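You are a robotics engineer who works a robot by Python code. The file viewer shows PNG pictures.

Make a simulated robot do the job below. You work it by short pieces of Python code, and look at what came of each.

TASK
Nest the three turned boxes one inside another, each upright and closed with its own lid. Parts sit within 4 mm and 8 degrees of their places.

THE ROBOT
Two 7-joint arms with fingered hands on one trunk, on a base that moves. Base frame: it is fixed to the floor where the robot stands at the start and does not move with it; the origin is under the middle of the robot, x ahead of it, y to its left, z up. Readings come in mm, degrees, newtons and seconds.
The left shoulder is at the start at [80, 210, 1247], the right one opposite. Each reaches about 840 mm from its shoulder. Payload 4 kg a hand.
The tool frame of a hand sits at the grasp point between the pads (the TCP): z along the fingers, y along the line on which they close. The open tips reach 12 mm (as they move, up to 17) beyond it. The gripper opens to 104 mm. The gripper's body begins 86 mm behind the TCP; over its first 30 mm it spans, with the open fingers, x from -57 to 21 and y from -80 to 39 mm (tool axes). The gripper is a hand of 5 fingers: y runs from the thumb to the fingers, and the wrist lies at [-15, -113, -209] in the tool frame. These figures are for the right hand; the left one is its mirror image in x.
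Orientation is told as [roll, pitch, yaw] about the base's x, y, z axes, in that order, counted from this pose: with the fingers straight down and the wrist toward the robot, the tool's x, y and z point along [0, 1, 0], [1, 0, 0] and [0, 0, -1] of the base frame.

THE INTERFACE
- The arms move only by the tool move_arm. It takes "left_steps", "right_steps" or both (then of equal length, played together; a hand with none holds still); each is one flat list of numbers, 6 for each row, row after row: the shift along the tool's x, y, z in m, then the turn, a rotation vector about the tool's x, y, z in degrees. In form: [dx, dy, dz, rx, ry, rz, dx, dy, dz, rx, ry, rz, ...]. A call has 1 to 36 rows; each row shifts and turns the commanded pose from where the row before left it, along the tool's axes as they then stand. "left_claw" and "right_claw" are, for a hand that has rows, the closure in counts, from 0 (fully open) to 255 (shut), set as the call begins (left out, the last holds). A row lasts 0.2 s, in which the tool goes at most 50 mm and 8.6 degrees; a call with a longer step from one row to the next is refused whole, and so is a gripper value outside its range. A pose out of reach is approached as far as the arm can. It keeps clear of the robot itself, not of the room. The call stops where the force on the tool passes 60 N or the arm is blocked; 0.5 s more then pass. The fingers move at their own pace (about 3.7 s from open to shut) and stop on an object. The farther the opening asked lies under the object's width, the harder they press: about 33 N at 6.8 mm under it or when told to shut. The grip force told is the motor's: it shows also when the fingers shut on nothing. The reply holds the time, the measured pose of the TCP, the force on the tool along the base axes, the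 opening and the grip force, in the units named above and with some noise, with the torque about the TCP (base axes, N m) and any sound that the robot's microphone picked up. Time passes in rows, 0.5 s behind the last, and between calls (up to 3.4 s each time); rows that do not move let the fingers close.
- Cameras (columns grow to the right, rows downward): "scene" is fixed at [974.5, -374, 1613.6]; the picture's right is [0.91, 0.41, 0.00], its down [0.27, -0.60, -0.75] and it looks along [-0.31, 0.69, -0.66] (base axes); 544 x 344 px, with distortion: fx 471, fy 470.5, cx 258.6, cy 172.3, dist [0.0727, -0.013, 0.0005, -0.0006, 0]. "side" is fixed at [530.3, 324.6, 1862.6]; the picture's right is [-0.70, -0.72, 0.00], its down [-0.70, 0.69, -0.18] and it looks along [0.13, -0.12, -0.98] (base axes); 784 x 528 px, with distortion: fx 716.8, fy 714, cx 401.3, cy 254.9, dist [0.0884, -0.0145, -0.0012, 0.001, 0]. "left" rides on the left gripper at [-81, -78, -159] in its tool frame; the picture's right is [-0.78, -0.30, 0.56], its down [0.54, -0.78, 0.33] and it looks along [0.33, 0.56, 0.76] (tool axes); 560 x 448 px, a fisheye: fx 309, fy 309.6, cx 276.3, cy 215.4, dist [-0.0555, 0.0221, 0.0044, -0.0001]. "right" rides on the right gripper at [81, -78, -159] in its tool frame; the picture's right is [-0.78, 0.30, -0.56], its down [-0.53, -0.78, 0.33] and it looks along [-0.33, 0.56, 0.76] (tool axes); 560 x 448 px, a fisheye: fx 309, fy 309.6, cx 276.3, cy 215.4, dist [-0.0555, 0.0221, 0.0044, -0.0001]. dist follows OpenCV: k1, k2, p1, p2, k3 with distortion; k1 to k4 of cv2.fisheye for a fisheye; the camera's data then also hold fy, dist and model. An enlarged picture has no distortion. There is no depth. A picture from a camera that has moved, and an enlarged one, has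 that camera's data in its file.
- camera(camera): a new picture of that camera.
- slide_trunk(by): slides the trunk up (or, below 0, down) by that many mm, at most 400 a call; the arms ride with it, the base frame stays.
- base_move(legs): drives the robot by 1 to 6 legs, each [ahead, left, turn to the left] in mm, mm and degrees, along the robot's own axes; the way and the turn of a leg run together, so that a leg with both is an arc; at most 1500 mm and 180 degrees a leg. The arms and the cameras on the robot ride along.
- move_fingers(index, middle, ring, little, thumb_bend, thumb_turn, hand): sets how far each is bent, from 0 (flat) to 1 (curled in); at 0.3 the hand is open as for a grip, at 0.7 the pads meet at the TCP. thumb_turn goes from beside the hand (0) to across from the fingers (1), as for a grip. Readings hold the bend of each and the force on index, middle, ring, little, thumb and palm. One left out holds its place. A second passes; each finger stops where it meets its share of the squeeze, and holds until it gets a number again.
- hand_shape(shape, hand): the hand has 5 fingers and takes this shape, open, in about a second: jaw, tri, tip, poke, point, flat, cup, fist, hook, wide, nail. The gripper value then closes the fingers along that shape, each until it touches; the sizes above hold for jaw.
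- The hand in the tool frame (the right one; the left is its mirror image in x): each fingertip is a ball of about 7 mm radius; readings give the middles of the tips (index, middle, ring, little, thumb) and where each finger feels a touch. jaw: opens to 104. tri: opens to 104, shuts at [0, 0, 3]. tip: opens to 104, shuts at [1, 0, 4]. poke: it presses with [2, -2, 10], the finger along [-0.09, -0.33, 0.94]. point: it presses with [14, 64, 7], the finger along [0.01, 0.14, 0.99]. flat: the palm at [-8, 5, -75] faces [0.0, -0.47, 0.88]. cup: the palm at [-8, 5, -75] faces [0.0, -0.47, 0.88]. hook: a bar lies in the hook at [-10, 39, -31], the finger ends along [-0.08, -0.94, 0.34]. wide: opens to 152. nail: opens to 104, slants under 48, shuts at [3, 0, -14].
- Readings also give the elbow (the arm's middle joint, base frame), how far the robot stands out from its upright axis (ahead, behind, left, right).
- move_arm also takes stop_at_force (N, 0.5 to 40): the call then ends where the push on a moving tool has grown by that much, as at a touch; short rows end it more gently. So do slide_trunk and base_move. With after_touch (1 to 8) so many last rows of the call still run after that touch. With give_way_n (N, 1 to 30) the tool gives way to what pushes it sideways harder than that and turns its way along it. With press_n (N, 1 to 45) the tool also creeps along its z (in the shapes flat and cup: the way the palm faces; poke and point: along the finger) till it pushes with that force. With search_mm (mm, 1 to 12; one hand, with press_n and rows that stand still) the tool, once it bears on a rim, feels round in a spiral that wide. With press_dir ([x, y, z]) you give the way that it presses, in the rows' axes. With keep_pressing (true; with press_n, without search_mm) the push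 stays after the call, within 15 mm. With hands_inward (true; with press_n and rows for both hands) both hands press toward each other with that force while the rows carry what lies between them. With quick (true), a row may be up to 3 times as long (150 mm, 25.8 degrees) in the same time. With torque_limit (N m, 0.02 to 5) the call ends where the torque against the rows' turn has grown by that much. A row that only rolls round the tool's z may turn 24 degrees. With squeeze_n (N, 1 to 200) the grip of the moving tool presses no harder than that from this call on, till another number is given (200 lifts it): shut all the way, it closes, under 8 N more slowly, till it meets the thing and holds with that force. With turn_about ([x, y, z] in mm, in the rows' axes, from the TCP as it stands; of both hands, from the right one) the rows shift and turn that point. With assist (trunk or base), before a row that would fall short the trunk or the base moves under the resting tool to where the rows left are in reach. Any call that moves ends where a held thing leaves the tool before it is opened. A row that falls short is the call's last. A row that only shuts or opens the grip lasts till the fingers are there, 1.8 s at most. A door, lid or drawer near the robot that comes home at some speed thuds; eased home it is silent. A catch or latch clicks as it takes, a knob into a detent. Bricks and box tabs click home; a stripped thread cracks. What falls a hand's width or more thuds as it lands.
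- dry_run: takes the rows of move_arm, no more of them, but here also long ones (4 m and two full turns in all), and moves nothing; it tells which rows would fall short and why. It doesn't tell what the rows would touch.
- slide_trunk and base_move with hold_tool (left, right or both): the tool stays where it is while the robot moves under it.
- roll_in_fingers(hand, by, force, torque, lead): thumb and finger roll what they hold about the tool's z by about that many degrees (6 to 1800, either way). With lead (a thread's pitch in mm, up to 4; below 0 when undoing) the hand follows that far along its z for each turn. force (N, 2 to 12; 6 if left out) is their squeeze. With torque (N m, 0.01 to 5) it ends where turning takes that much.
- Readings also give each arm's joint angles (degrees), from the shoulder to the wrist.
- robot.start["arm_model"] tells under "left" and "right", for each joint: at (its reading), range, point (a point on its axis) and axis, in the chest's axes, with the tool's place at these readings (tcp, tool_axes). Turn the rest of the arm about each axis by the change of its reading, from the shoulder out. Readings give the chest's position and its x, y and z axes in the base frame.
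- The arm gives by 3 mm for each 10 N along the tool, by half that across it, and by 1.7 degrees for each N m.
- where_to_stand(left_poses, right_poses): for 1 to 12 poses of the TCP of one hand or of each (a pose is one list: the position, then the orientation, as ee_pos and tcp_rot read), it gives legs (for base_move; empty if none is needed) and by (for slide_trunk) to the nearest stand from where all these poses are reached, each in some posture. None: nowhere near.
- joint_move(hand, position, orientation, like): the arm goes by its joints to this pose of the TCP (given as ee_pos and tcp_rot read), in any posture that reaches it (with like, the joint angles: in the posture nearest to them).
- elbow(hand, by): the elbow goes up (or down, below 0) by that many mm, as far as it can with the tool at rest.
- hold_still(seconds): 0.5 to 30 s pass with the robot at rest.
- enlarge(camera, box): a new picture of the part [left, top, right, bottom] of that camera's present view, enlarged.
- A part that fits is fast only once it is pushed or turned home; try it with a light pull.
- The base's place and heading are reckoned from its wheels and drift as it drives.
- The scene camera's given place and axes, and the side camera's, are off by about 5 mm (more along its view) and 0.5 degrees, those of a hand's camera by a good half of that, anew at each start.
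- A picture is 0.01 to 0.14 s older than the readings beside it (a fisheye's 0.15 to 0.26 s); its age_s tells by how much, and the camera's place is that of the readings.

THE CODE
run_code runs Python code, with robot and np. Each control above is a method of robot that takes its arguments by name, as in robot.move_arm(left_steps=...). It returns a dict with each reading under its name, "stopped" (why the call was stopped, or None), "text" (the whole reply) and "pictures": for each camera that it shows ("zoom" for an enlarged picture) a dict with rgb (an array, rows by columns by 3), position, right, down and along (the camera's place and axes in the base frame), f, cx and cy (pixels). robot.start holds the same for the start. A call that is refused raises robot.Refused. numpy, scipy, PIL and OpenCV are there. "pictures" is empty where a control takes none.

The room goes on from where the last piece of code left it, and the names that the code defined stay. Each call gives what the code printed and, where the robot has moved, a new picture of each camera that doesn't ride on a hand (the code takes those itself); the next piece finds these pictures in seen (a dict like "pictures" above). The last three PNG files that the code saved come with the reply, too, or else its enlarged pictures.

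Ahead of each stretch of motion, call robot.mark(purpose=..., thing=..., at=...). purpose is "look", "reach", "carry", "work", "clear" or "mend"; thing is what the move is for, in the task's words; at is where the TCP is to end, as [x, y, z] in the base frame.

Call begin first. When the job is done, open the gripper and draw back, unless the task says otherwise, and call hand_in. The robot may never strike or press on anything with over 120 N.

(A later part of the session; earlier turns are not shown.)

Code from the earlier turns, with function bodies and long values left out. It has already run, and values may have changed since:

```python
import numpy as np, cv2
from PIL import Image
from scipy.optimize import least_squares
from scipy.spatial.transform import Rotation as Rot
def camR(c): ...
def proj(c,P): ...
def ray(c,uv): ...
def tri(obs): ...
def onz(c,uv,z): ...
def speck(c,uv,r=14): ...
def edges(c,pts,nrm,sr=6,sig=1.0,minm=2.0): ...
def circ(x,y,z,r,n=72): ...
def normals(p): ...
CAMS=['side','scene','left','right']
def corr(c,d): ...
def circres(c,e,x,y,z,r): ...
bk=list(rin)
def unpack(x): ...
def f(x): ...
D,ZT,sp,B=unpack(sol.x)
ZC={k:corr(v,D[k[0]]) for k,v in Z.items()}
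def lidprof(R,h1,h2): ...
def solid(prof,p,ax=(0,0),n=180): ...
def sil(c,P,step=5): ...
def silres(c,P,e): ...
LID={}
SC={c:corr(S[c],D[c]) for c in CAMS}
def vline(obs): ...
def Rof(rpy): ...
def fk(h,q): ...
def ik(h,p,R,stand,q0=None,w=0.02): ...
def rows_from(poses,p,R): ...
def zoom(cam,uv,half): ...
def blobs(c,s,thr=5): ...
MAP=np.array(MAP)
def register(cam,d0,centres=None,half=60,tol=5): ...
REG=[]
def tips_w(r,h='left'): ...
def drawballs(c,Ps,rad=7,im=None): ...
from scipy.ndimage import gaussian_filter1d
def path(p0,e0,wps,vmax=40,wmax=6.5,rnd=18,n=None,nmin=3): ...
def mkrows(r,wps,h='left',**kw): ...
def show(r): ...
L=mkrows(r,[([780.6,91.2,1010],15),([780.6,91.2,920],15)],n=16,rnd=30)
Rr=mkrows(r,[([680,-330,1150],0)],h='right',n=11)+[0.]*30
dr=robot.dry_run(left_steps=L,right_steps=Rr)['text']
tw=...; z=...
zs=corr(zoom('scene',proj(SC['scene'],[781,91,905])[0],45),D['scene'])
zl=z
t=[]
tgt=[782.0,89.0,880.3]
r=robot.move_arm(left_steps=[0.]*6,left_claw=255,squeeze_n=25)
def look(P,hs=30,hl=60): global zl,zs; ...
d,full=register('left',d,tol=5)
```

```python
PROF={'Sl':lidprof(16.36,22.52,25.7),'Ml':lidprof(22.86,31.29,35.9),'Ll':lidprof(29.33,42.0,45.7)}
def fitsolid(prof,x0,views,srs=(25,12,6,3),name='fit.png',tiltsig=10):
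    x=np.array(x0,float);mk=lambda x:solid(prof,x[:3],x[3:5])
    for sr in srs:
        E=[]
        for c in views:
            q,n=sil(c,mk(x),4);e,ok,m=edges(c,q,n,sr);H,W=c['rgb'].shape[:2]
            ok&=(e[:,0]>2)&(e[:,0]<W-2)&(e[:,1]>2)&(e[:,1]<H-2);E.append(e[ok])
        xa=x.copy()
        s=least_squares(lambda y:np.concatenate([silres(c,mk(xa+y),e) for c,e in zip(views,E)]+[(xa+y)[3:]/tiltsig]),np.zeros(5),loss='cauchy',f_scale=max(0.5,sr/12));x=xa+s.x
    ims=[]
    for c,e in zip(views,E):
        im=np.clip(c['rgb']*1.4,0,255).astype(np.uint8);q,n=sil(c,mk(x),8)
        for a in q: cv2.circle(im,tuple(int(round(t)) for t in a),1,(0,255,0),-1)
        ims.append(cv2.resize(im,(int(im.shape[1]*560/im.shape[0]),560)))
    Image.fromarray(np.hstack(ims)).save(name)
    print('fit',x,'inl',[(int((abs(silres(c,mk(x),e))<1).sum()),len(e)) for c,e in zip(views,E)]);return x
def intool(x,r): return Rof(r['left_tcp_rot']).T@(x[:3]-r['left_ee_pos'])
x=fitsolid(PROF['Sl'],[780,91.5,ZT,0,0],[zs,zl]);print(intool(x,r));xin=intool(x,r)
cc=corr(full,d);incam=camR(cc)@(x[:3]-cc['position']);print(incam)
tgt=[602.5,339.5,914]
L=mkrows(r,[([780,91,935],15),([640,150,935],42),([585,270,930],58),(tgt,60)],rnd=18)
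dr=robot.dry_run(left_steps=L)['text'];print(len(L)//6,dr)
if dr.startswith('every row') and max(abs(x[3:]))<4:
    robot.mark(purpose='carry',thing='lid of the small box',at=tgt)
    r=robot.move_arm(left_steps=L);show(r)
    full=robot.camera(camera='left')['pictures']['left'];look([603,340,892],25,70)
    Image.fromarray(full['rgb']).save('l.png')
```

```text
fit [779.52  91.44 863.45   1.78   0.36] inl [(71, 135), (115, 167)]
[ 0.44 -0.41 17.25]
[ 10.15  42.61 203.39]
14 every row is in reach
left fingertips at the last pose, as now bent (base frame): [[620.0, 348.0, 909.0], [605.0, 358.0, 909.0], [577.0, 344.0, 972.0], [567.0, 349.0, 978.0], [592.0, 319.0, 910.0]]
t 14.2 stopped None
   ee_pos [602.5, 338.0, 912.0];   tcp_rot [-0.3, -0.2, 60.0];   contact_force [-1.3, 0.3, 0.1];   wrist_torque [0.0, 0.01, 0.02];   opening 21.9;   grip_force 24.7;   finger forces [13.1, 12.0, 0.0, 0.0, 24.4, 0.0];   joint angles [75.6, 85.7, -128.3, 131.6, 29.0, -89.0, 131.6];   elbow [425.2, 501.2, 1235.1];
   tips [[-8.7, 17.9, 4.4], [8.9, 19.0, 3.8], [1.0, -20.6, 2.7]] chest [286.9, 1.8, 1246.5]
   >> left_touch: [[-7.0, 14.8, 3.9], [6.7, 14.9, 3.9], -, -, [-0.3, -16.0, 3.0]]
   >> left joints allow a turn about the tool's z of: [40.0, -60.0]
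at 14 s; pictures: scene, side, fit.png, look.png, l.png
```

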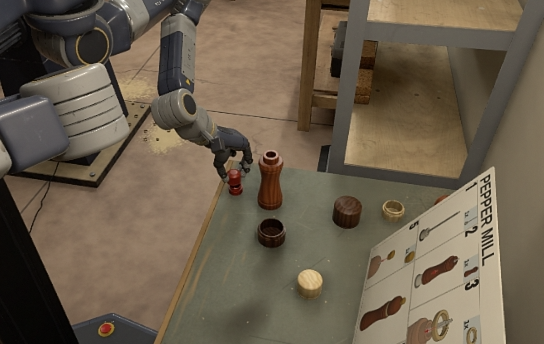

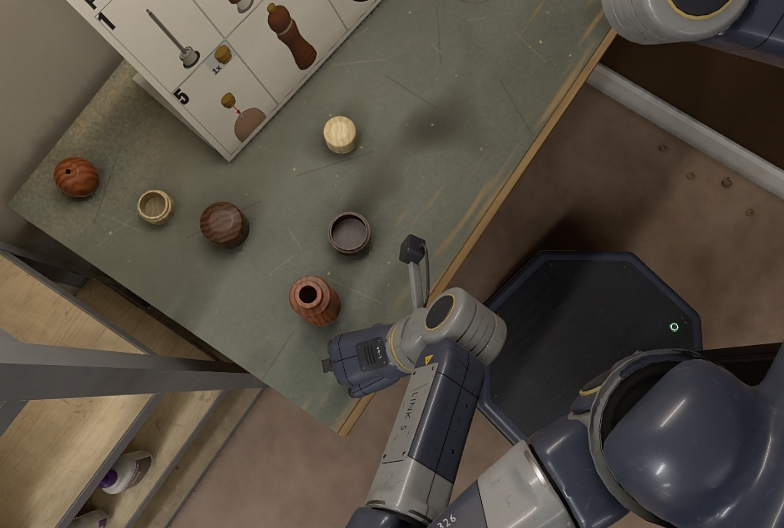

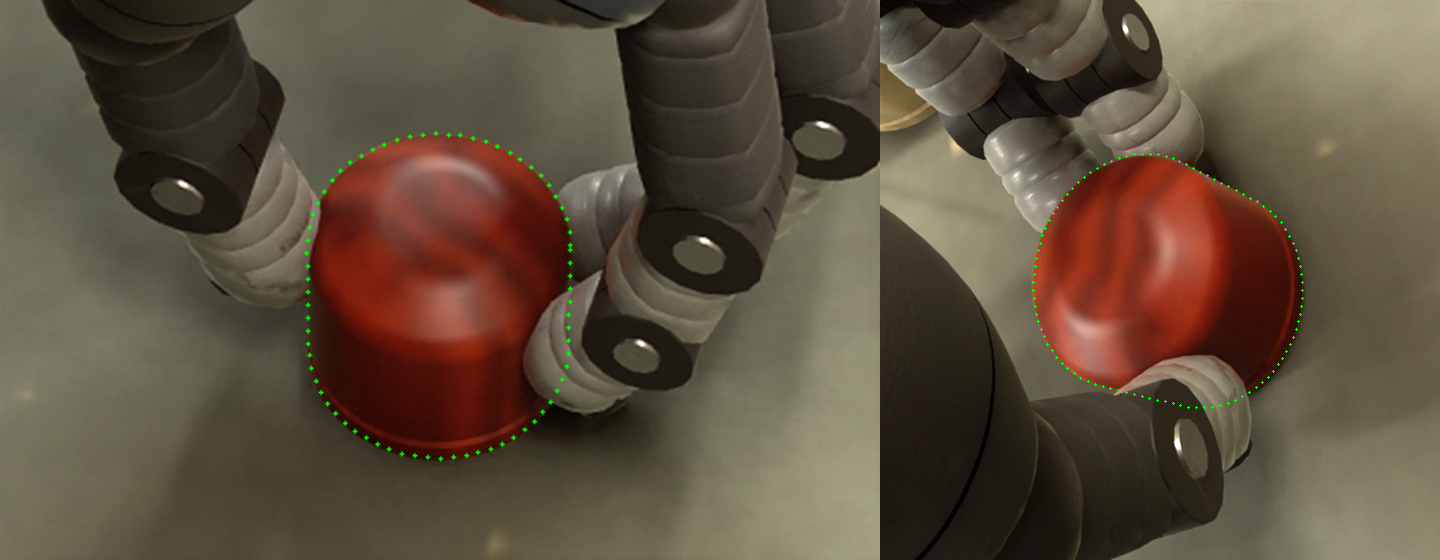

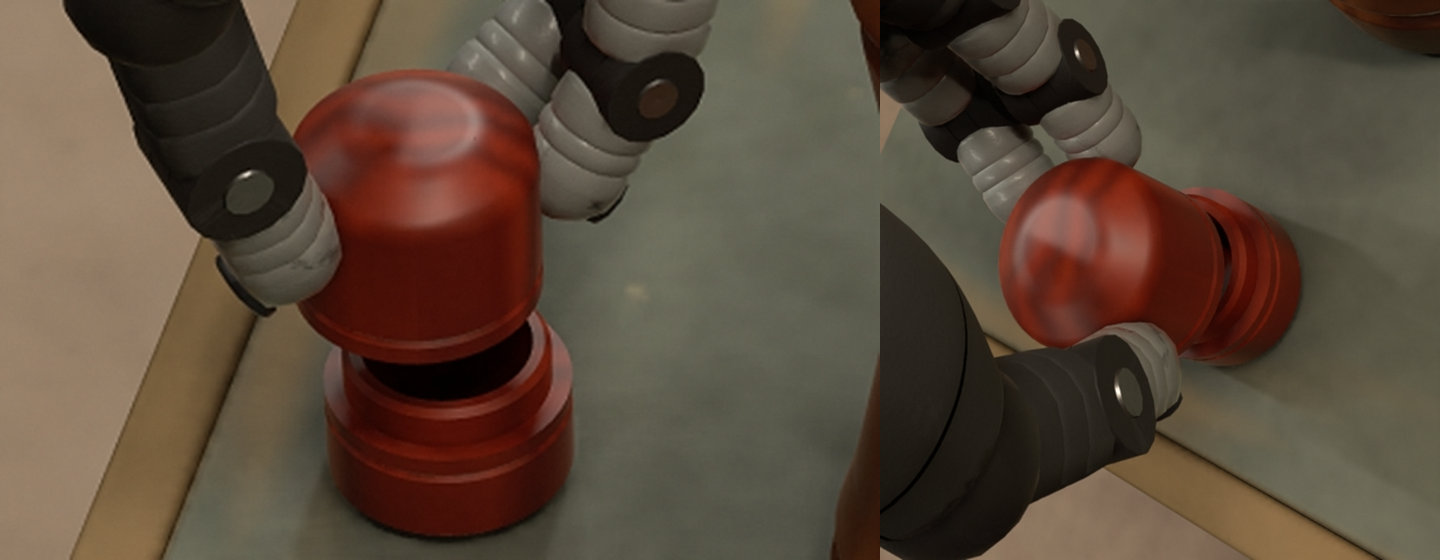

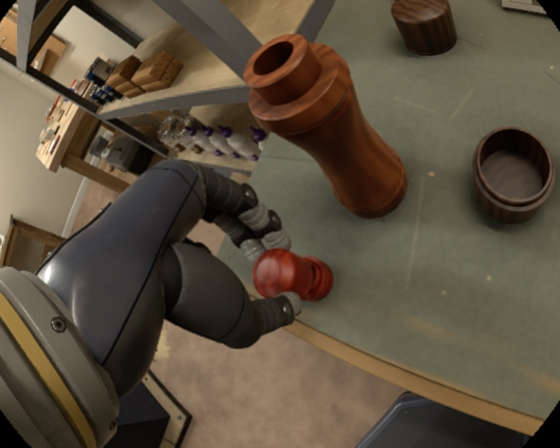

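```python
d,full=register('left',d,tol=6);REG.append((d,full,r));look([603,340,896],22,58)
x=fitsolid(PROF['Sl'],[601,339,896,-10,-8],[zs,zl],srs=(30,20,12,8,5,3),tiltsig=30);print(intool(x,r))
R=Rof(r['left_tcp_rot']);print('tilt in tool',R.T@np.r_[x[3:],0])
```

```text
reg left 1 inliers 1 med 0.01 [ 0.79  0.83  2.75 -0.05  0.02 -0.01]
fit [600.25 338.12 895.73   3.81   0.85] inl [(120, 137), (135, 162)]
[ 2.1  -1.07 16.26]
tilt in tool [-2.87  2.64  0.02]
at 14 s; pictures: look.png, fit.png
```

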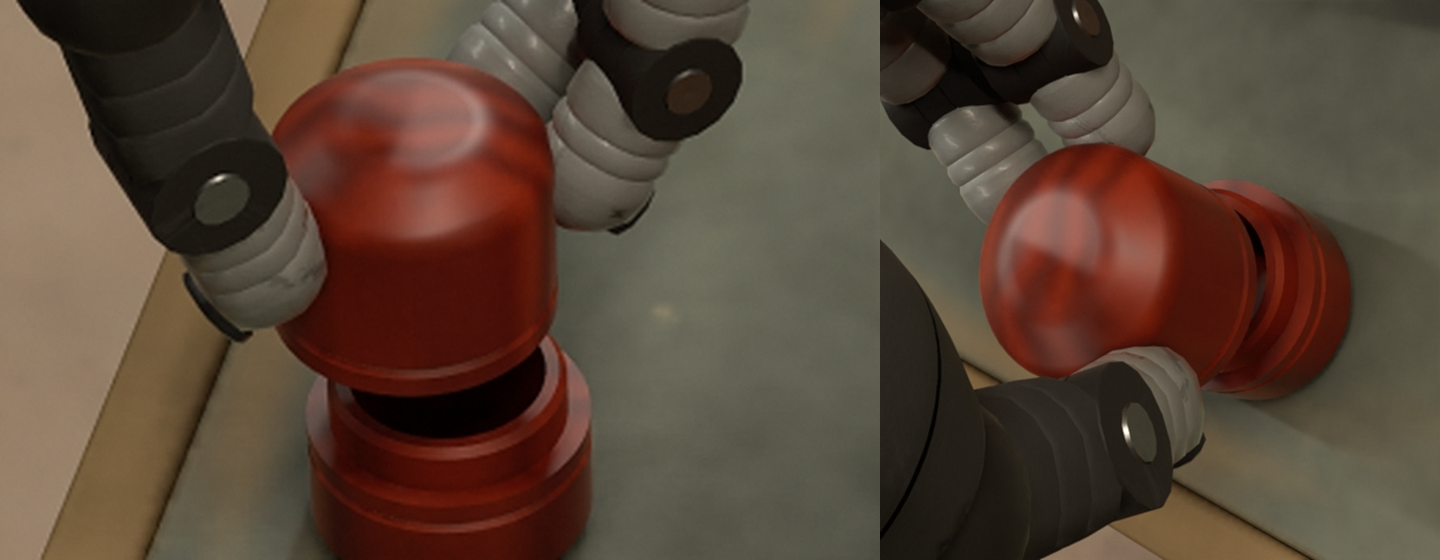

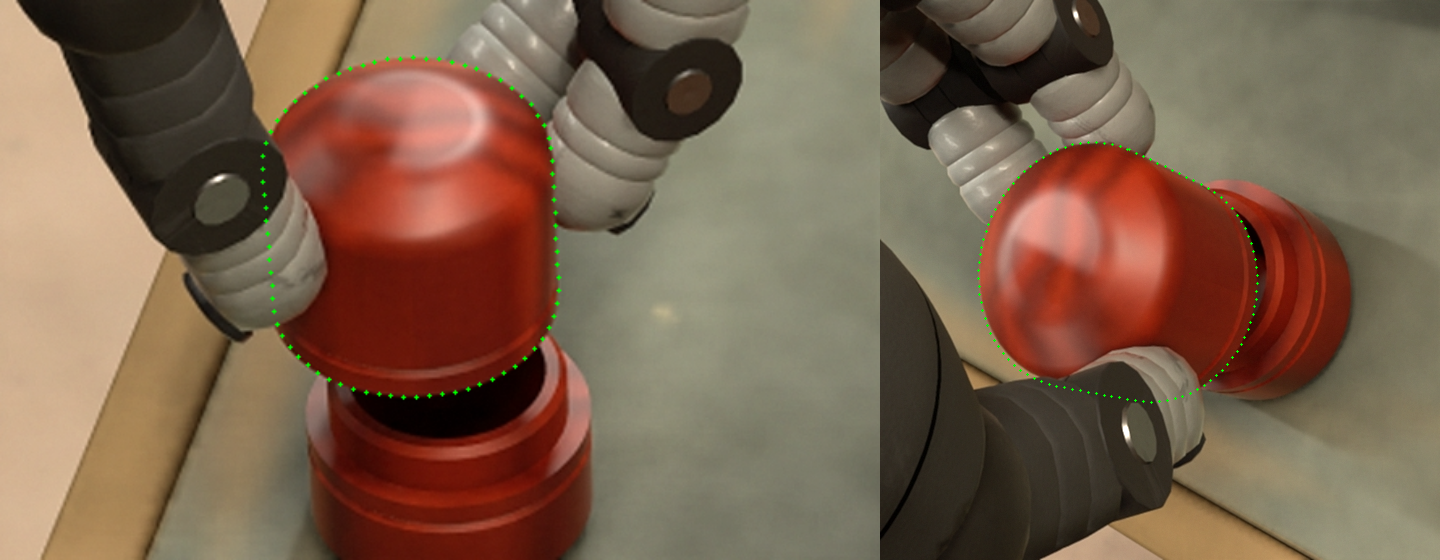

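```python
im=cv2.resize(full['rgb'],(1120,896),interpolation=cv2.INTER_CUBIC);cf=corr(full,d)
for a in proj(cf,MAP): cv2.circle(im,(int(a[0]*2+.5),int(a[1]*2+.5)),9,(0,255,0),1)
for k in bk:
    for a in proj(cf,circ(*B[k],36)): cv2.circle(im,(int(a[0]*2+.5),int(a[1]*2+.5)),1,(0,255,255),1)
Image.fromarray(im).save('l.png')
def drawrings(c,rings,x,gain=1.5):
    im=np.clip(c['rgb']*gain,0,255).astype(np.uint8);s=560/im.shape[0];im=cv2.resize(im,None,fx=s,fy=s,interpolation=cv2.INTER_CUBIC)
    for a in proj(c,solid(rings,x[:3],x[3:5],60)): cv2.circle(im,tuple(int(round((t+.5)*s-.5)) for t in a),1,(0,255,0),-1)
    return im
rings=[(16.4,0),(16.4,21.5),(8,25.7)]
x2=np.array([600.2,337.5,895.7,-9,-5])
Image.fromarray(np.vstack([np.hstack([drawrings(c,rings,xx) for c in (zs,zl)]) for xx in (x,x2)])).save('cmp.png')
x0=np.r_[LID['Sl'][:2],ZT,0,0]
Image.fromarray(np.hstack([drawrings(ZC[c,'Sl'],rings,x0) for c in ('scene','side')])).save('cmp0.png')
```

```text
at 14 s; pictures: l.png, cmp.png, cmp0.png
```

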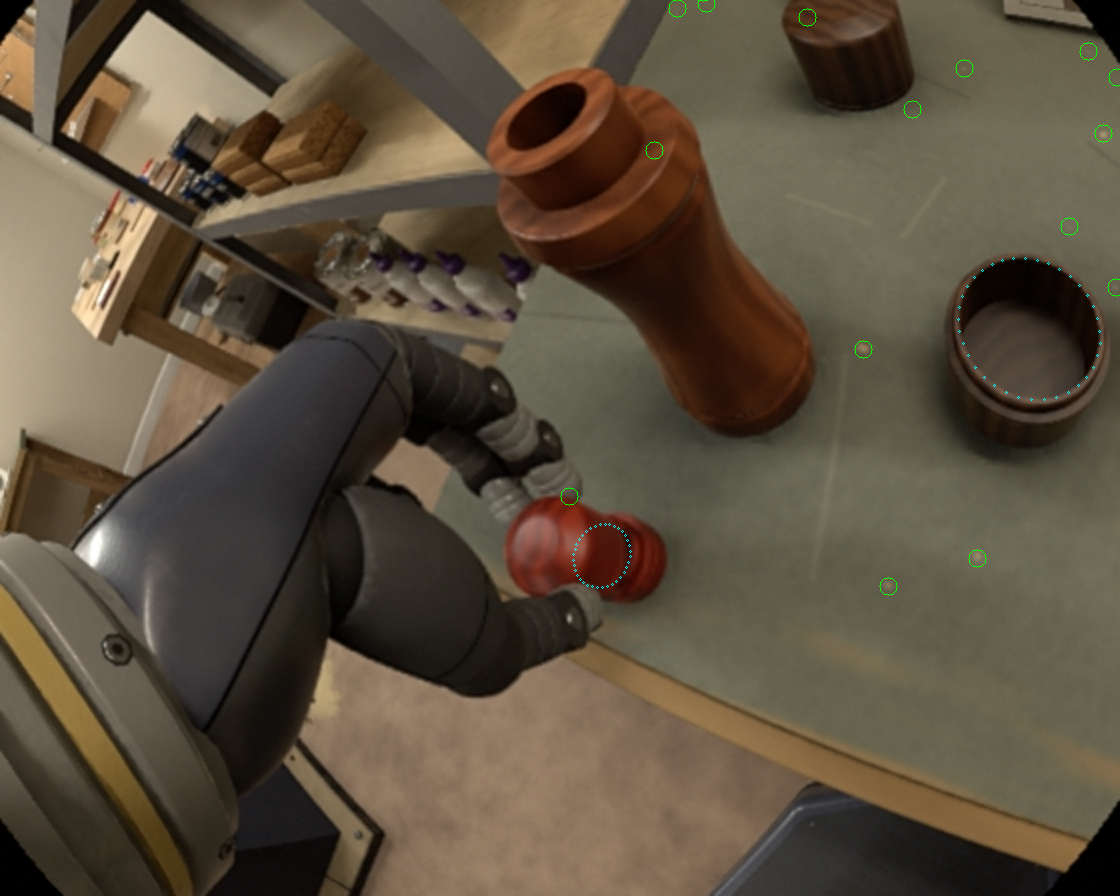

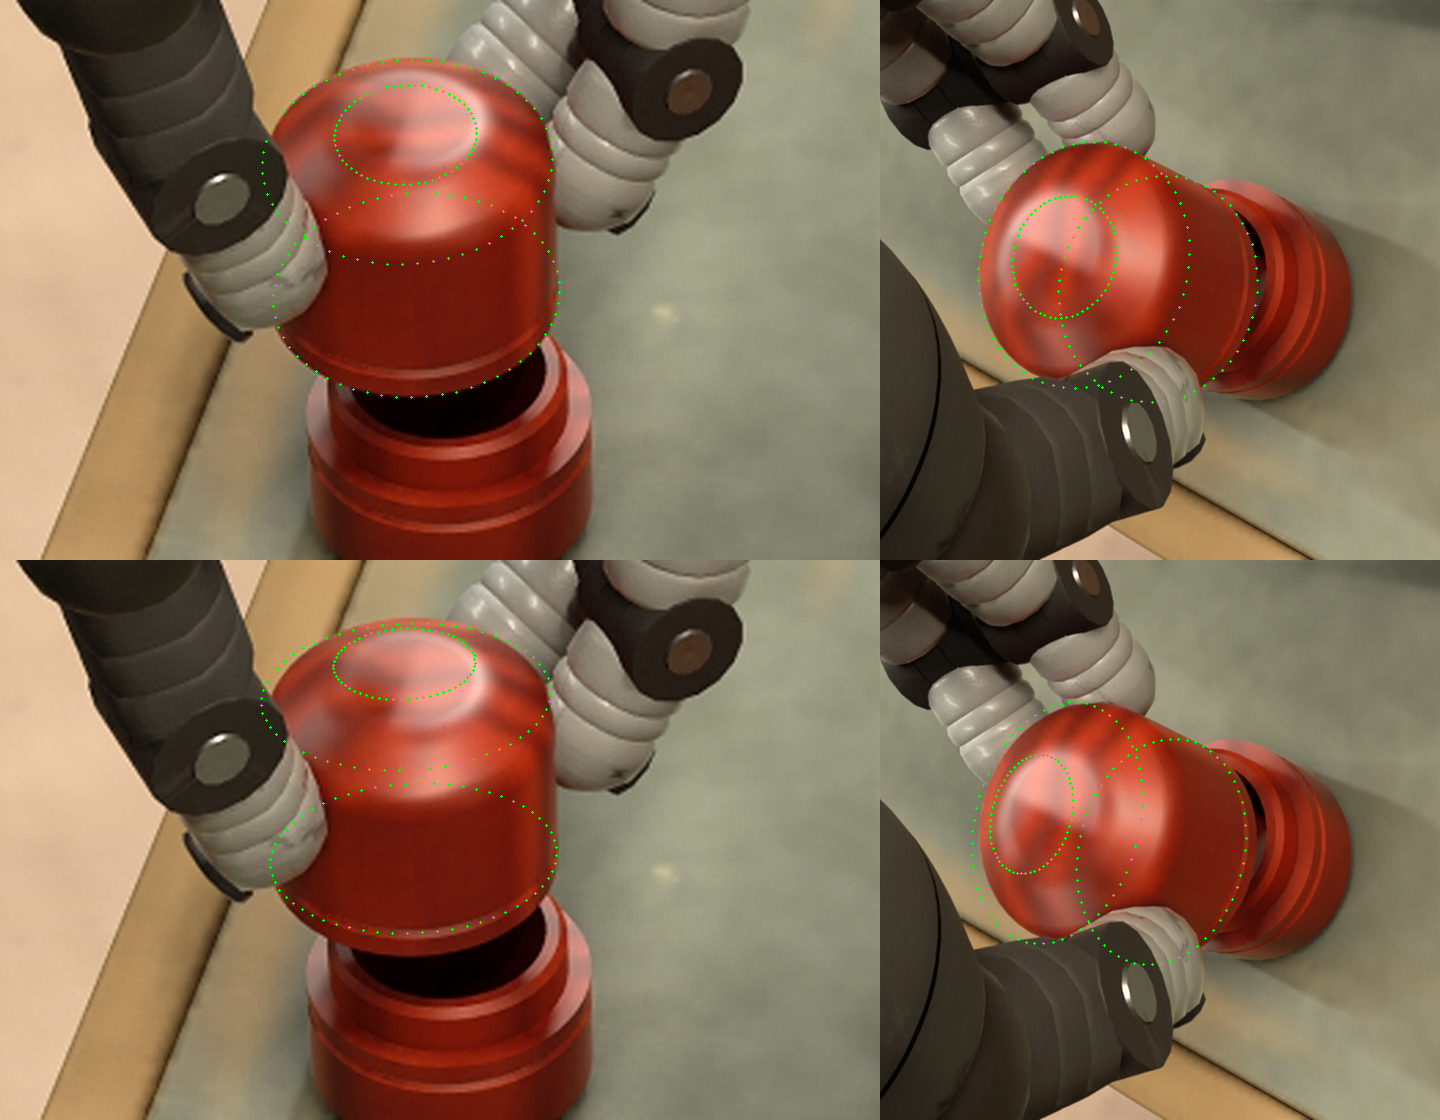

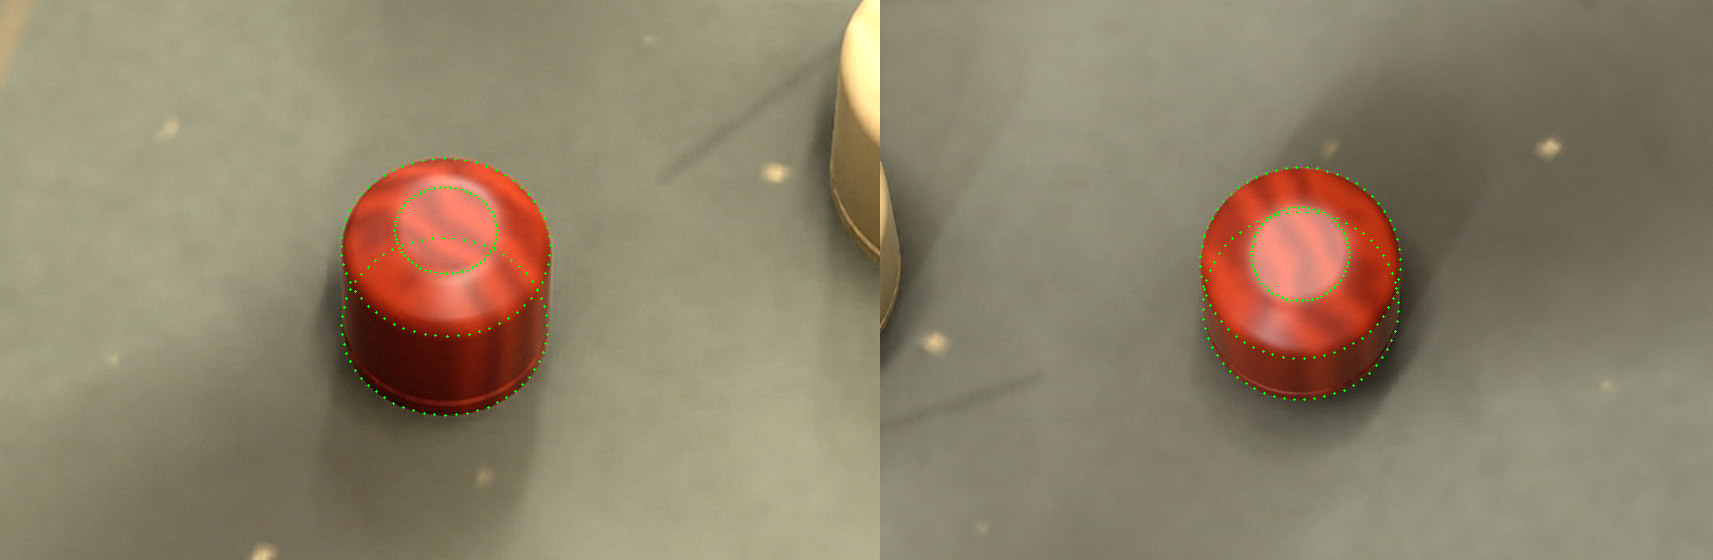

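```python
def prof2(p):
    R,c,h1,h2,h3,h4=p;return [(R-c,0),(R,abs(c)),(R,h1),(R-0.5,h2),(R-1.5,h3),(R-3,h4),(0.5*R,HT)]
PP={}
for k in ('Sl','Ml','Ll'):
    HT={'Sl':25.7,'Ml':35.9,'Ll':45.7}[k];l=LID[k]
    views=[ZC[c,k] for c in CAMS]+([z] if k=='Sl' else [])
    p=np.r_[l[2],0.2,l[3]-1.5,l[3]-0.2,l[3]+0.6,l[3]+1.3,np.zeros(2*len(views))];p0=p.copy()
    mk=lambda p,i:solid(prof2(p[:6]),[l[0]+p[6+2*i],l[1]+p[7+2*i],ZT])
    for sr in (4,2.5):
        E=[]
        for i,c in enumerate(views):
            q,n=sil(c,mk(p,i),3);e,ok,m=edges(c,q,n,sr);E.append(e[ok])
        pa=p.copy()
        p=pa+least_squares(lambda y:np.concatenate([silres(c,mk(pa+y,i),E[i]) for i,c in enumerate(views)]+[(pa+y-p0)*0.5]),0*p,loss='cauchy',f_scale=0.5).x
    print(k,p);PROF[k]=prof2(p[:6])
    for vs in ([ZC['scene',k],ZC['left',k]],[ZC['scene',k],z]) if k=='Sl' else ([ZC['scene',k],ZC['left',k]],):
        fitsolid(PROF[k],[l[0],l[1],ZT,0,0],vs,srs=(4,3))
def register(cam,d0,tol=3):
    full=robot.camera(camera=cam)['pictures'][cam];cf=corr(full,d0);uv=proj(cf,MAP);obs=[]
    for j in range(len(MAP)):
        if not(180<uv[j,0]<552 and 8<uv[j,1]<440): continue
        dist=np.linalg.norm(MAP[j]-cf['position'])
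        if dist>420: continue
        zz=zoom(cam,uv[j],45);zc=corr(zz,d0)
        g=np.arange(-40,41)*0.3;GX,GY=np.meshgrid(g,g);P=np.c_[GX.ravel(),GY.ravel(),0*GX.ravel()]+MAP[j]
        p=proj(zc,P).astype(np.float32).reshape(81,81,2);o={'rgb':cv2.remap(cv2.GaussianBlur(zz['rgb'],(0,0),1),p[...,0],p[...,1],cv2.INTER_LINEAR,borderMode=cv2.BORDER_REPLICATE)}
        b=blobs(o,2.8,3)
        if not len(b): continue
        e=np.linalg.norm(b[:,:2]-40,axis=1)*0.3
        if e.min()<tol: obs.append((zz,j,proj(zc,MAP[j]+np.r_[(b[e.argmin(),:2]-40)*0.3,0])[0]))
    dm=np.r_[d0[:3],0,-0.03,0]
    g=lambda d:np.r_[np.concatenate([(onz(corr(zz,d),p,ZT)[0]-MAP[j])[:2]/0.12 for zz,j,p in obs]),(d-dm)/np.array([2,2,2,.15,.15,.15])]
    s=least_squares(g,d0,loss='soft_l1');s=least_squares(g,s.x,loss='cauchy',f_scale=1.5)
    e=np.linalg.norm(s.fun[:-6].reshape(-1,2),axis=1)*0.12;print('reg',cam,len(obs),'inliers',(e<.35).sum(),'med mm',np.median(e).round(2),s.x)
    return s.x,full
d,full=register('left',d,tol=4);REG[-1]=(d,full,r);look([603,339,900],22,50)
x=fitsolid(PROF['Sl'],x,[zs,zl],srs=(12,6,3),tiltsig=30);print(intool(x,r))
BP={'Sb':[(15.4,0),(16.4,1),(16.4,14.8),(14,19.8),(13,20.8)],'Mb':[(21.9,0),(22.9,1),(22.9,21),(20.5,26),(19.5,27)],'Lb':[(28.4,0),(29.4,1),(29.4,26),(27,31),(26,32)]}
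Image.fromarray(np.hstack([drawrings(c,[(16.4,1),(16.4,14.8),(11.4,20.8)],np.r_[B['Sb'][:2],ZT,0,0]) for c in (zs,zl)])).save('cmp.png')
```

```text
Sl [16.31 -0.11 21.21 22.46 23.12 23.82  0.02 -0.01  0.12  0.02  0.09 -0.1  -0.01 -0.09  0.   -0.13]
fit [780.81  91.11 862.67  -0.24  -0.28] inl [(109, 116), (114, 116)]
fit [780.74  91.11 862.49  -0.68  -0.12] inl [(108, 116), (105, 110)]
Ml [22.95  0.42 29.49 31.24 32.37 32.59 -0.03 -0.    0.17 -0.29 -0.28  0.03 -0.29 -0.19]
fit [848.39 151.02 862.26  -0.29  -0.05] inl [(132, 142), (122, 137)]
Ll [29.26 -0.15 40.67 41.8  42.86 43.3   0.1   0.03  0.19 -0.05  0.15  0.09  0.16 -0.  ]
fit [862.13 358.26 862.52   0.32  -0.12] inl [(174, 182), (123, 141)]
reg left 6 inliers 6 med mm 0.09 [-0.82  0.8   2.74  0.11 -0.31  0.05]
fit [599.45 338.58 894.38   0.45   0.65] inl [(67, 136), (189, 205)]
[ 3.02 -1.08 17.6 ]
at 14 s; pictures: look.png, fit.png, cmp.png
```

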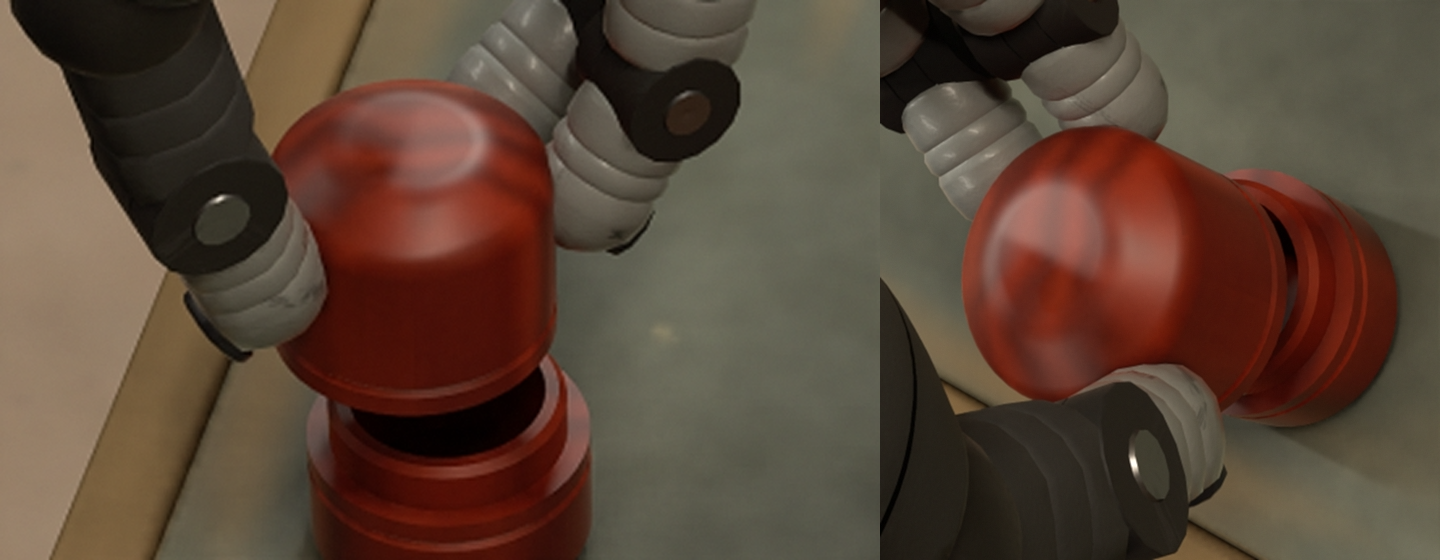

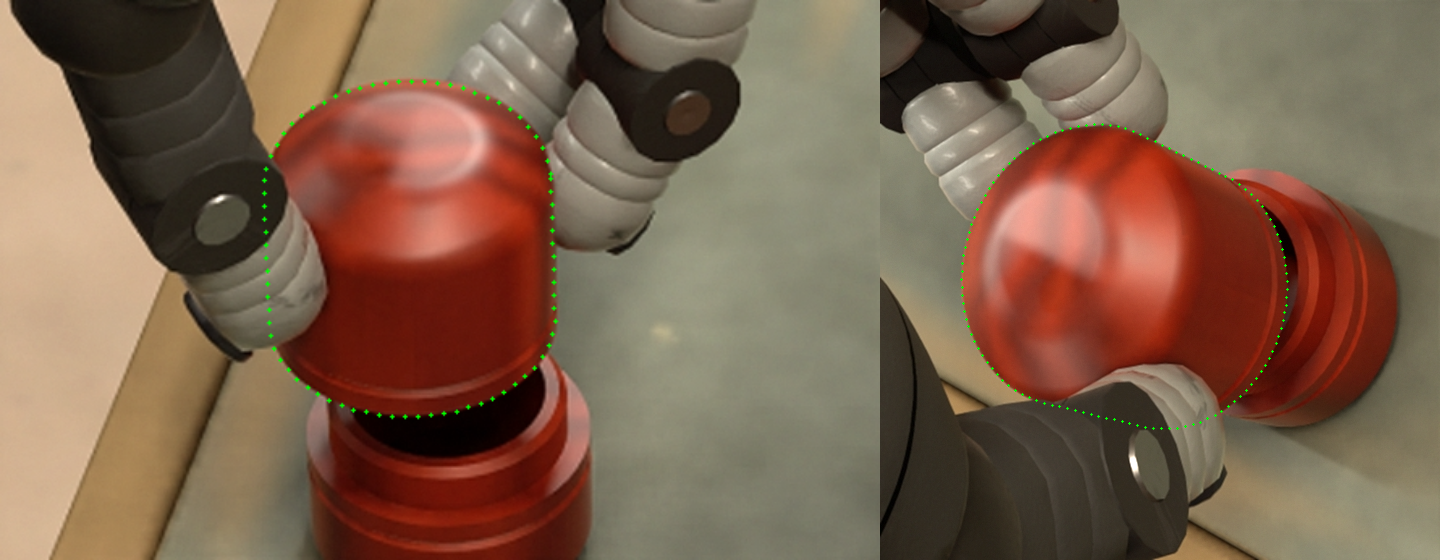

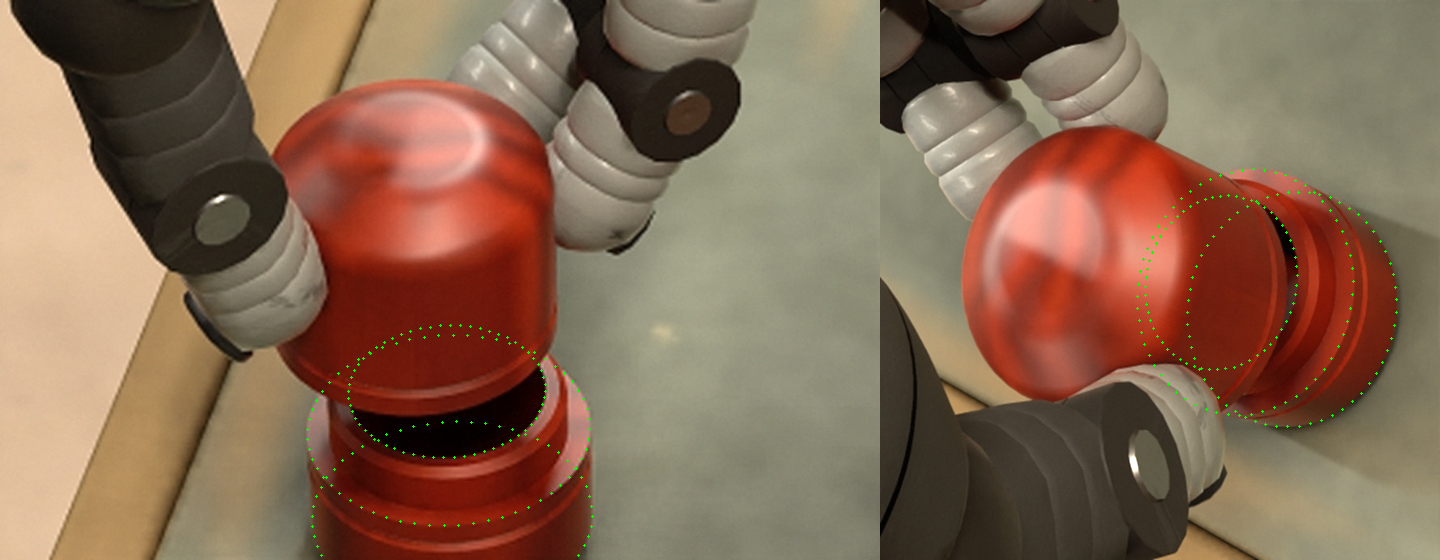

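```python
def rel(r,dp,n=3,rv=(0,0,0)):
    R=Rof(r['left_tcp_rot']);w=np.sin(np.pi*(np.arange(n)+.5)/n);u=np.cumsum(w)/w.sum()
    return rows_from([(np.array(dp)*t,Rot.from_rotvec(np.radians(rv)*t).as_matrix()@R) for t in u],np.zeros(3),R)
def measure(k,r,xin,hs=22,hl=52,prof=None,tilt=(0,0),dz=8,srs=(20,12,6,3),side=False):
    global d,full
    d,full=register('left',d,tol=4);REG.append((d,full,r))
    P=Rof(r['left_tcp_rot'])@xin+r['left_ee_pos'];look(P+[0,0,dz],hs,hl)
    vs=[zs,zl]+([corr(zoom('side',proj(SC['side'],P+[0,0,dz])[0],50),D['side'])] if side else [])
    x=fitsolid(prof or PROF[k],np.r_[P,tilt],vs,srs=srs,tiltsig=30);print('in tool',intool(x,r));return x,intool(x,r)
xin=intool(x,r)
dp=np.array([602.87,339.89,886.2])-x[:3]
robot.mark(purpose='carry',thing='lid of the small box',at=list(np.array(r['left_ee_pos'])+dp))
r=robot.move_arm(left_steps=rel(r,dp,3));show(r)
x,xin=measure('Sl',r,xin)
```

```text
t 15.3 stopped None
   ee_pos [605.8, 340.7, 903.4];   tcp_rot [-0.4, -0.2, 60.0];   contact_force [0.1, -0.2, -0.2];   wrist_torque [0.0, 0.03, 0.03];   opening 21.9;   grip_force 25.3;   finger forces [13.2, 12.0, 0.0, 0.0, 24.4, 0.0];   joint angles [75.3, 84.7, -129.3, 130.1, 28.0, -88.2, 131.5];   elbow [424.0, 505.5, 1233.3];
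   tips [[-8.7, 17.9, 4.4], [8.9, 19.0, 3.8], [1.0, -20.6, 2.7]] chest [286.8, 1.9, 1246.5]
   >> left_touch: [[-7.5, 14.6, 3.9], [7.1, 14.6, 3.6], -, -, [-0.3, -16.1, 3.4]]
   >> left joints allow a turn about the tool's z of: [50.0, -60.0]
reg left 5 inliers 5 med mm 0.07 [-1.2   0.47  3.02  0.12 -0.01  0.01]
fit [602.76 341.37 887.19   1.88   0.95] inl [(118, 139), (176, 186)]
in tool [ 3.09 -1.   16.19]
at 15 s; pictures: scene, side, look.png, fit.png
```

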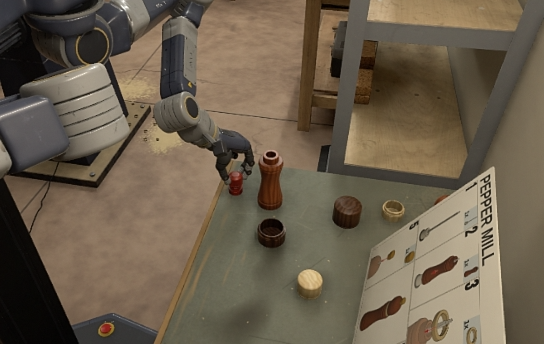

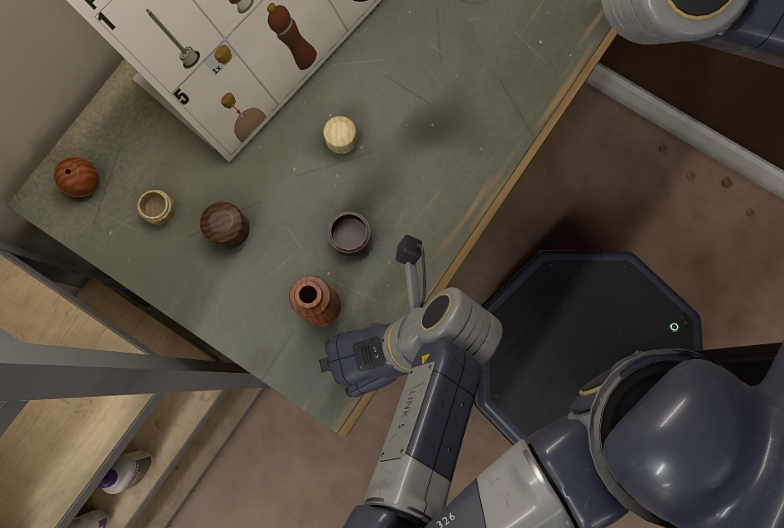

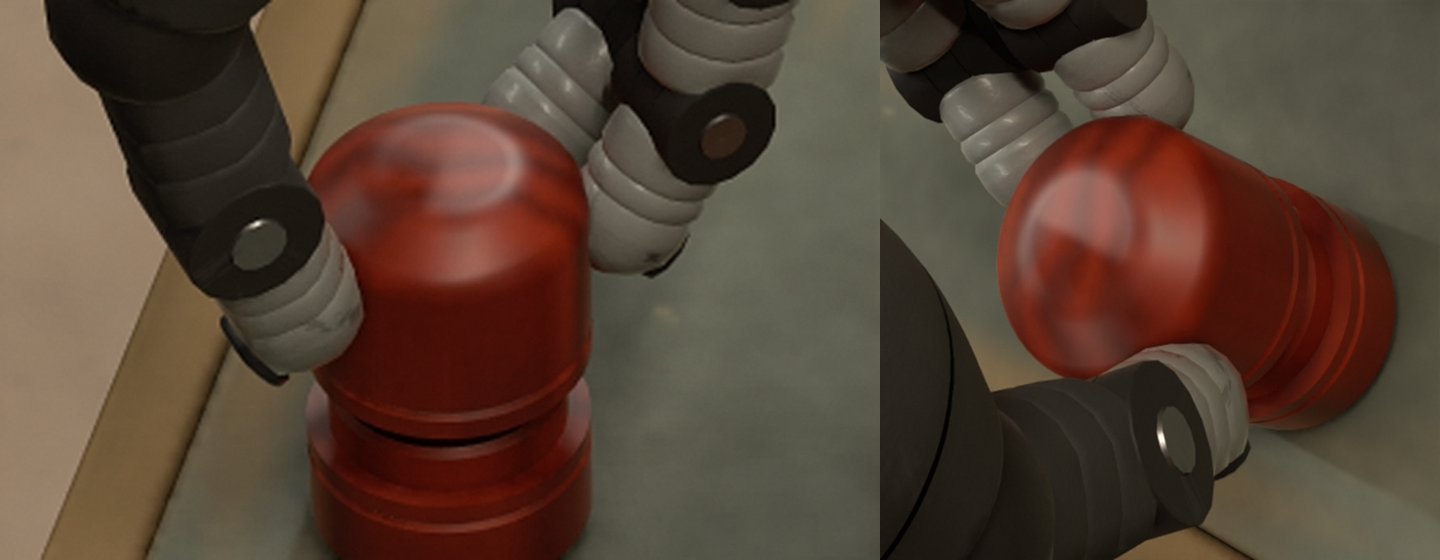

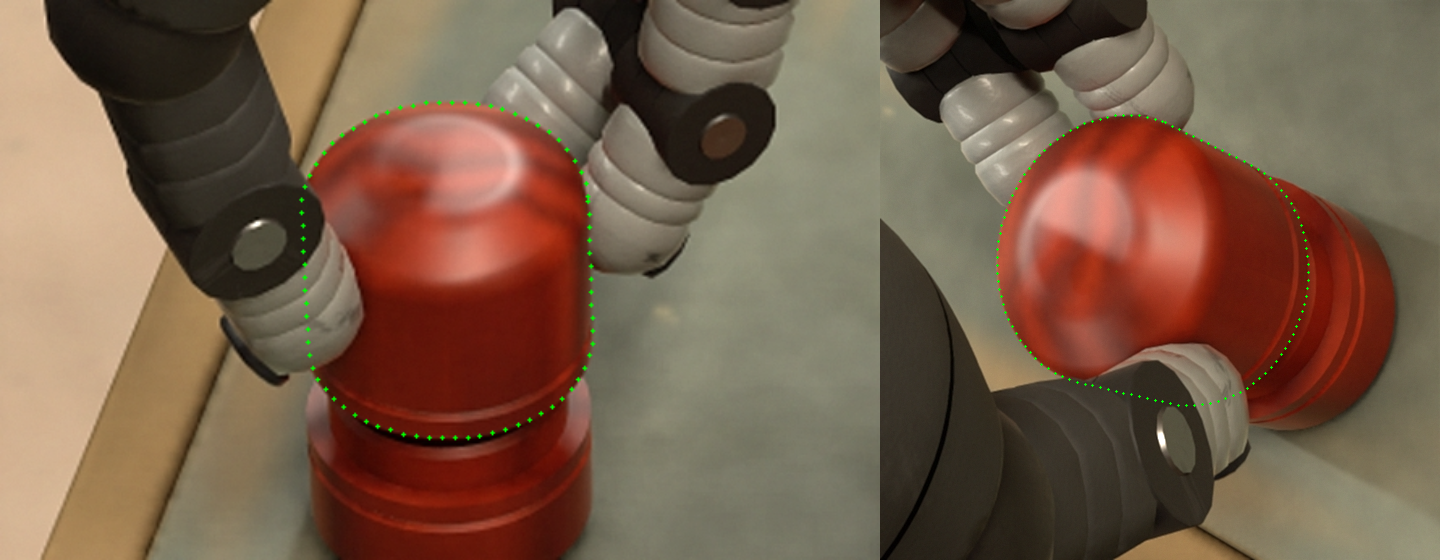

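```python
robot.mark(purpose='carry',thing='lid of the small box',at=[605.9,339.4,894])
R=Rof(r['left_tcp_rot'])
L=rows_from([(np.array(p),R) for p in [(0.1,-1.0,-1.2),(0.1,-1.3,-3),(0.1,-1.3,-4.6),(0.1,-1.3,-6.2),(0.1,-1.3,-7.8),(0.1,-1.3,-9.4)]],np.zeros(3),R)
r=robot.move_arm(left_steps=L,stop_at_force=4);show(r)
x,xin2=measure('Sl',r,xin,dz=3,srs=(10,6,3))
```

```text
t 17.0 stopped None
   ee_pos [605.3, 337.4, 896.3];   tcp_rot [-0.4, -0.3, 60.0];   contact_force [0.1, 0.2, 3.1];   wrist_torque [0.02, -0.02, -0.04];   opening 21.9;   grip_force 24.7;   finger forces [13.6, 12.7, 0.0, 0.0, 24.8, 0.0];   joint angles [74.3, 83.6, -131.1, 129.0, 26.5, -88.0, 132.9];   elbow [432.3, 501.5, 1226.9];
   tips [[-8.7, 17.9, 4.4], [8.9, 19.0, 3.8], [1.0, -20.6, 2.7]] chest [285.9, 2.4, 1247.4]
   >> left_touch: [[-6.5, 14.9, 3.2], [8.0, 15.0, 3.7], -, -, [-1.0, -16.5, 2.6]]
   >> left joints allow a turn about the tool's z of: [50.0, -60.0]
reg left 5 inliers 5 med mm 0.06 [ 0.01  0.4   3.77  0.09 -0.02  0.04]
fit [603.38 338.35 879.69   0.92   0.96] inl [(86, 129), (169, 198)]
in tool [ 2.25 -0.23 16.59]
at 17 s; pictures: scene, side, look.png, fit.png
```

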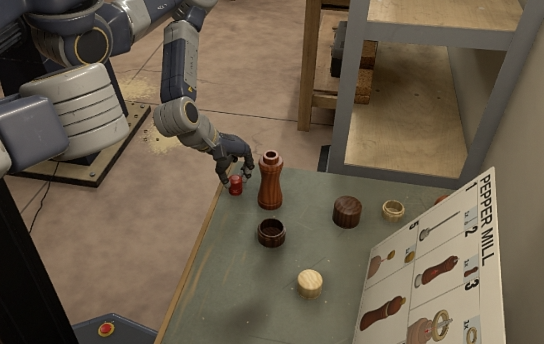

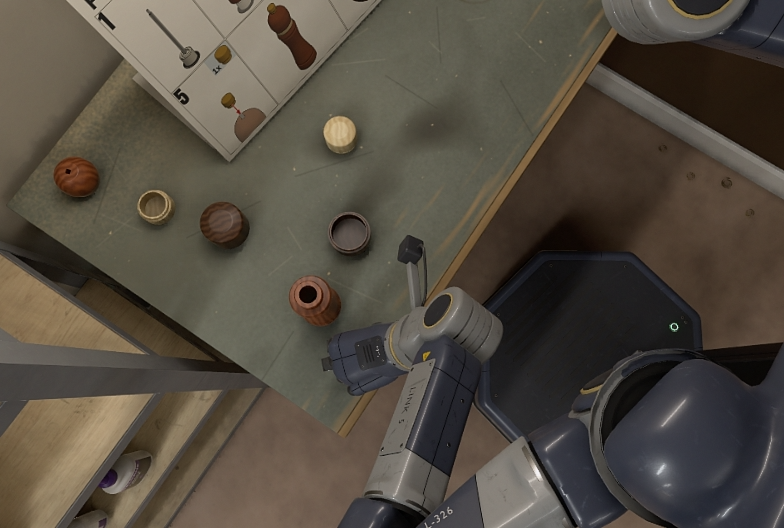

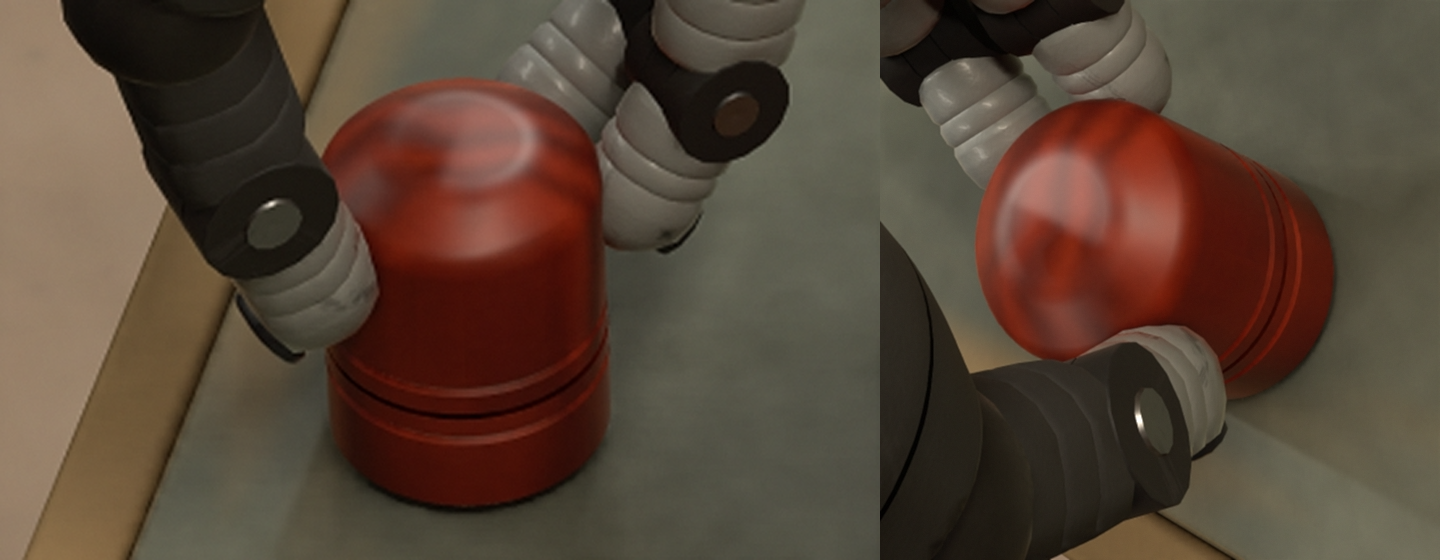

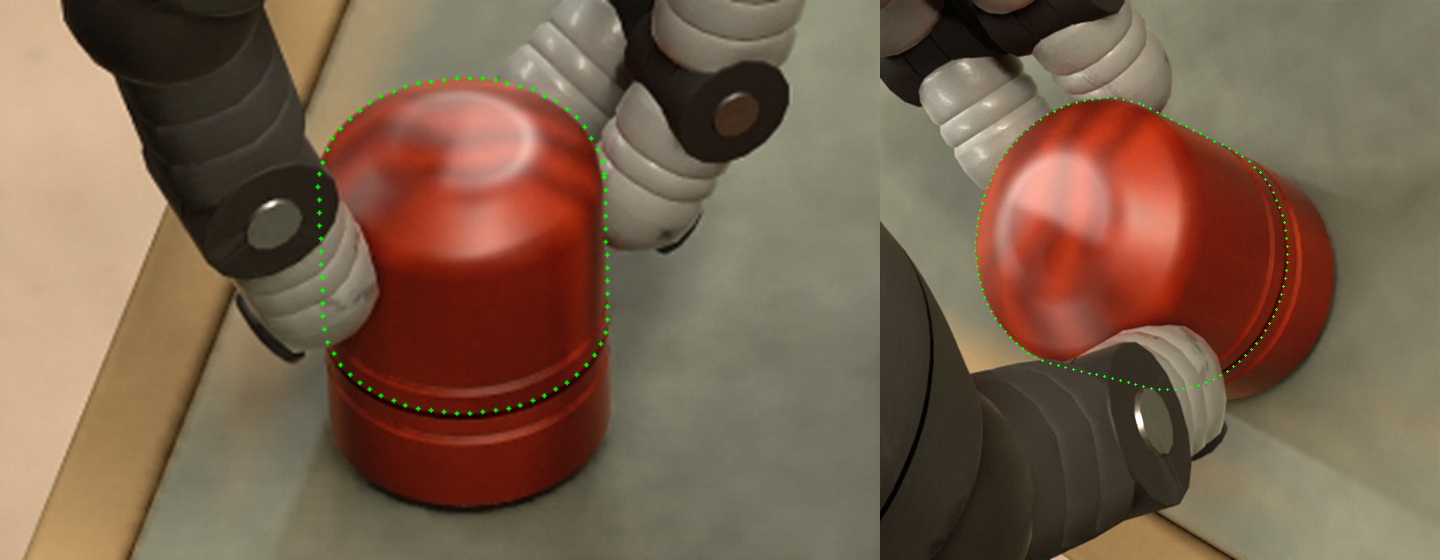

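```python
robot.mark(purpose='work',thing='lid of the small box',at=[605.3,337.4,895])
r=robot.move_arm(left_steps=[0.]*30,press_n=15);show(r)
x,xin2=measure('Sl',r,xin2,dz=3,srs=(10,6,3))
```

```text
t 18.2 stopped None
   ee_pos [605.9, 338.4, 893.0];   tcp_rot [-0.4, -0.5, 60.0];   contact_force [-0.6, 1.0, 14.1];   wrist_torque [0.02, -0.02, 0.03];   opening 22.4;   grip_force 24.9;   finger forces [14.3, 13.6, 0.0, 0.1, 26.1, 0.0];   joint angles [74.3, 82.9, -131.6, 128.4, 25.5, -87.8, 133.0];   elbow [435.2, 501.8, 1222.3];
   tips [[-8.7, 17.9, 4.4], [9.1, 18.6, 2.8], [-1.1, -20.7, 2.9]] chest [285.6, -0.1, 1247.3]
   >> left_mean force: [-0.84, 0.19, 9.49]
   >> left_touch: [[-7.1, 15.4, 4.0], [7.7, 14.4, 3.0], -, -, [0.7, -15.2, 2.8]]
   >> right_mean force: [-0.04, 0.03, -0.04]
   >> left joints allow a turn about the tool's z of: [320.0, -60.0]
   >> heard: snap
reg left 5 inliers 5 med mm 0.1 [-0.65 -0.68  4.3   0.14 -0.11 -0.06]
fit [603.45 339.21 877.65   3.28   1.13] inl [(84, 112), (152, 173)]
in tool [ 2.63 -0.66 15.33]
at 18 s; pictures: scene, side, look.png, fit.png
```

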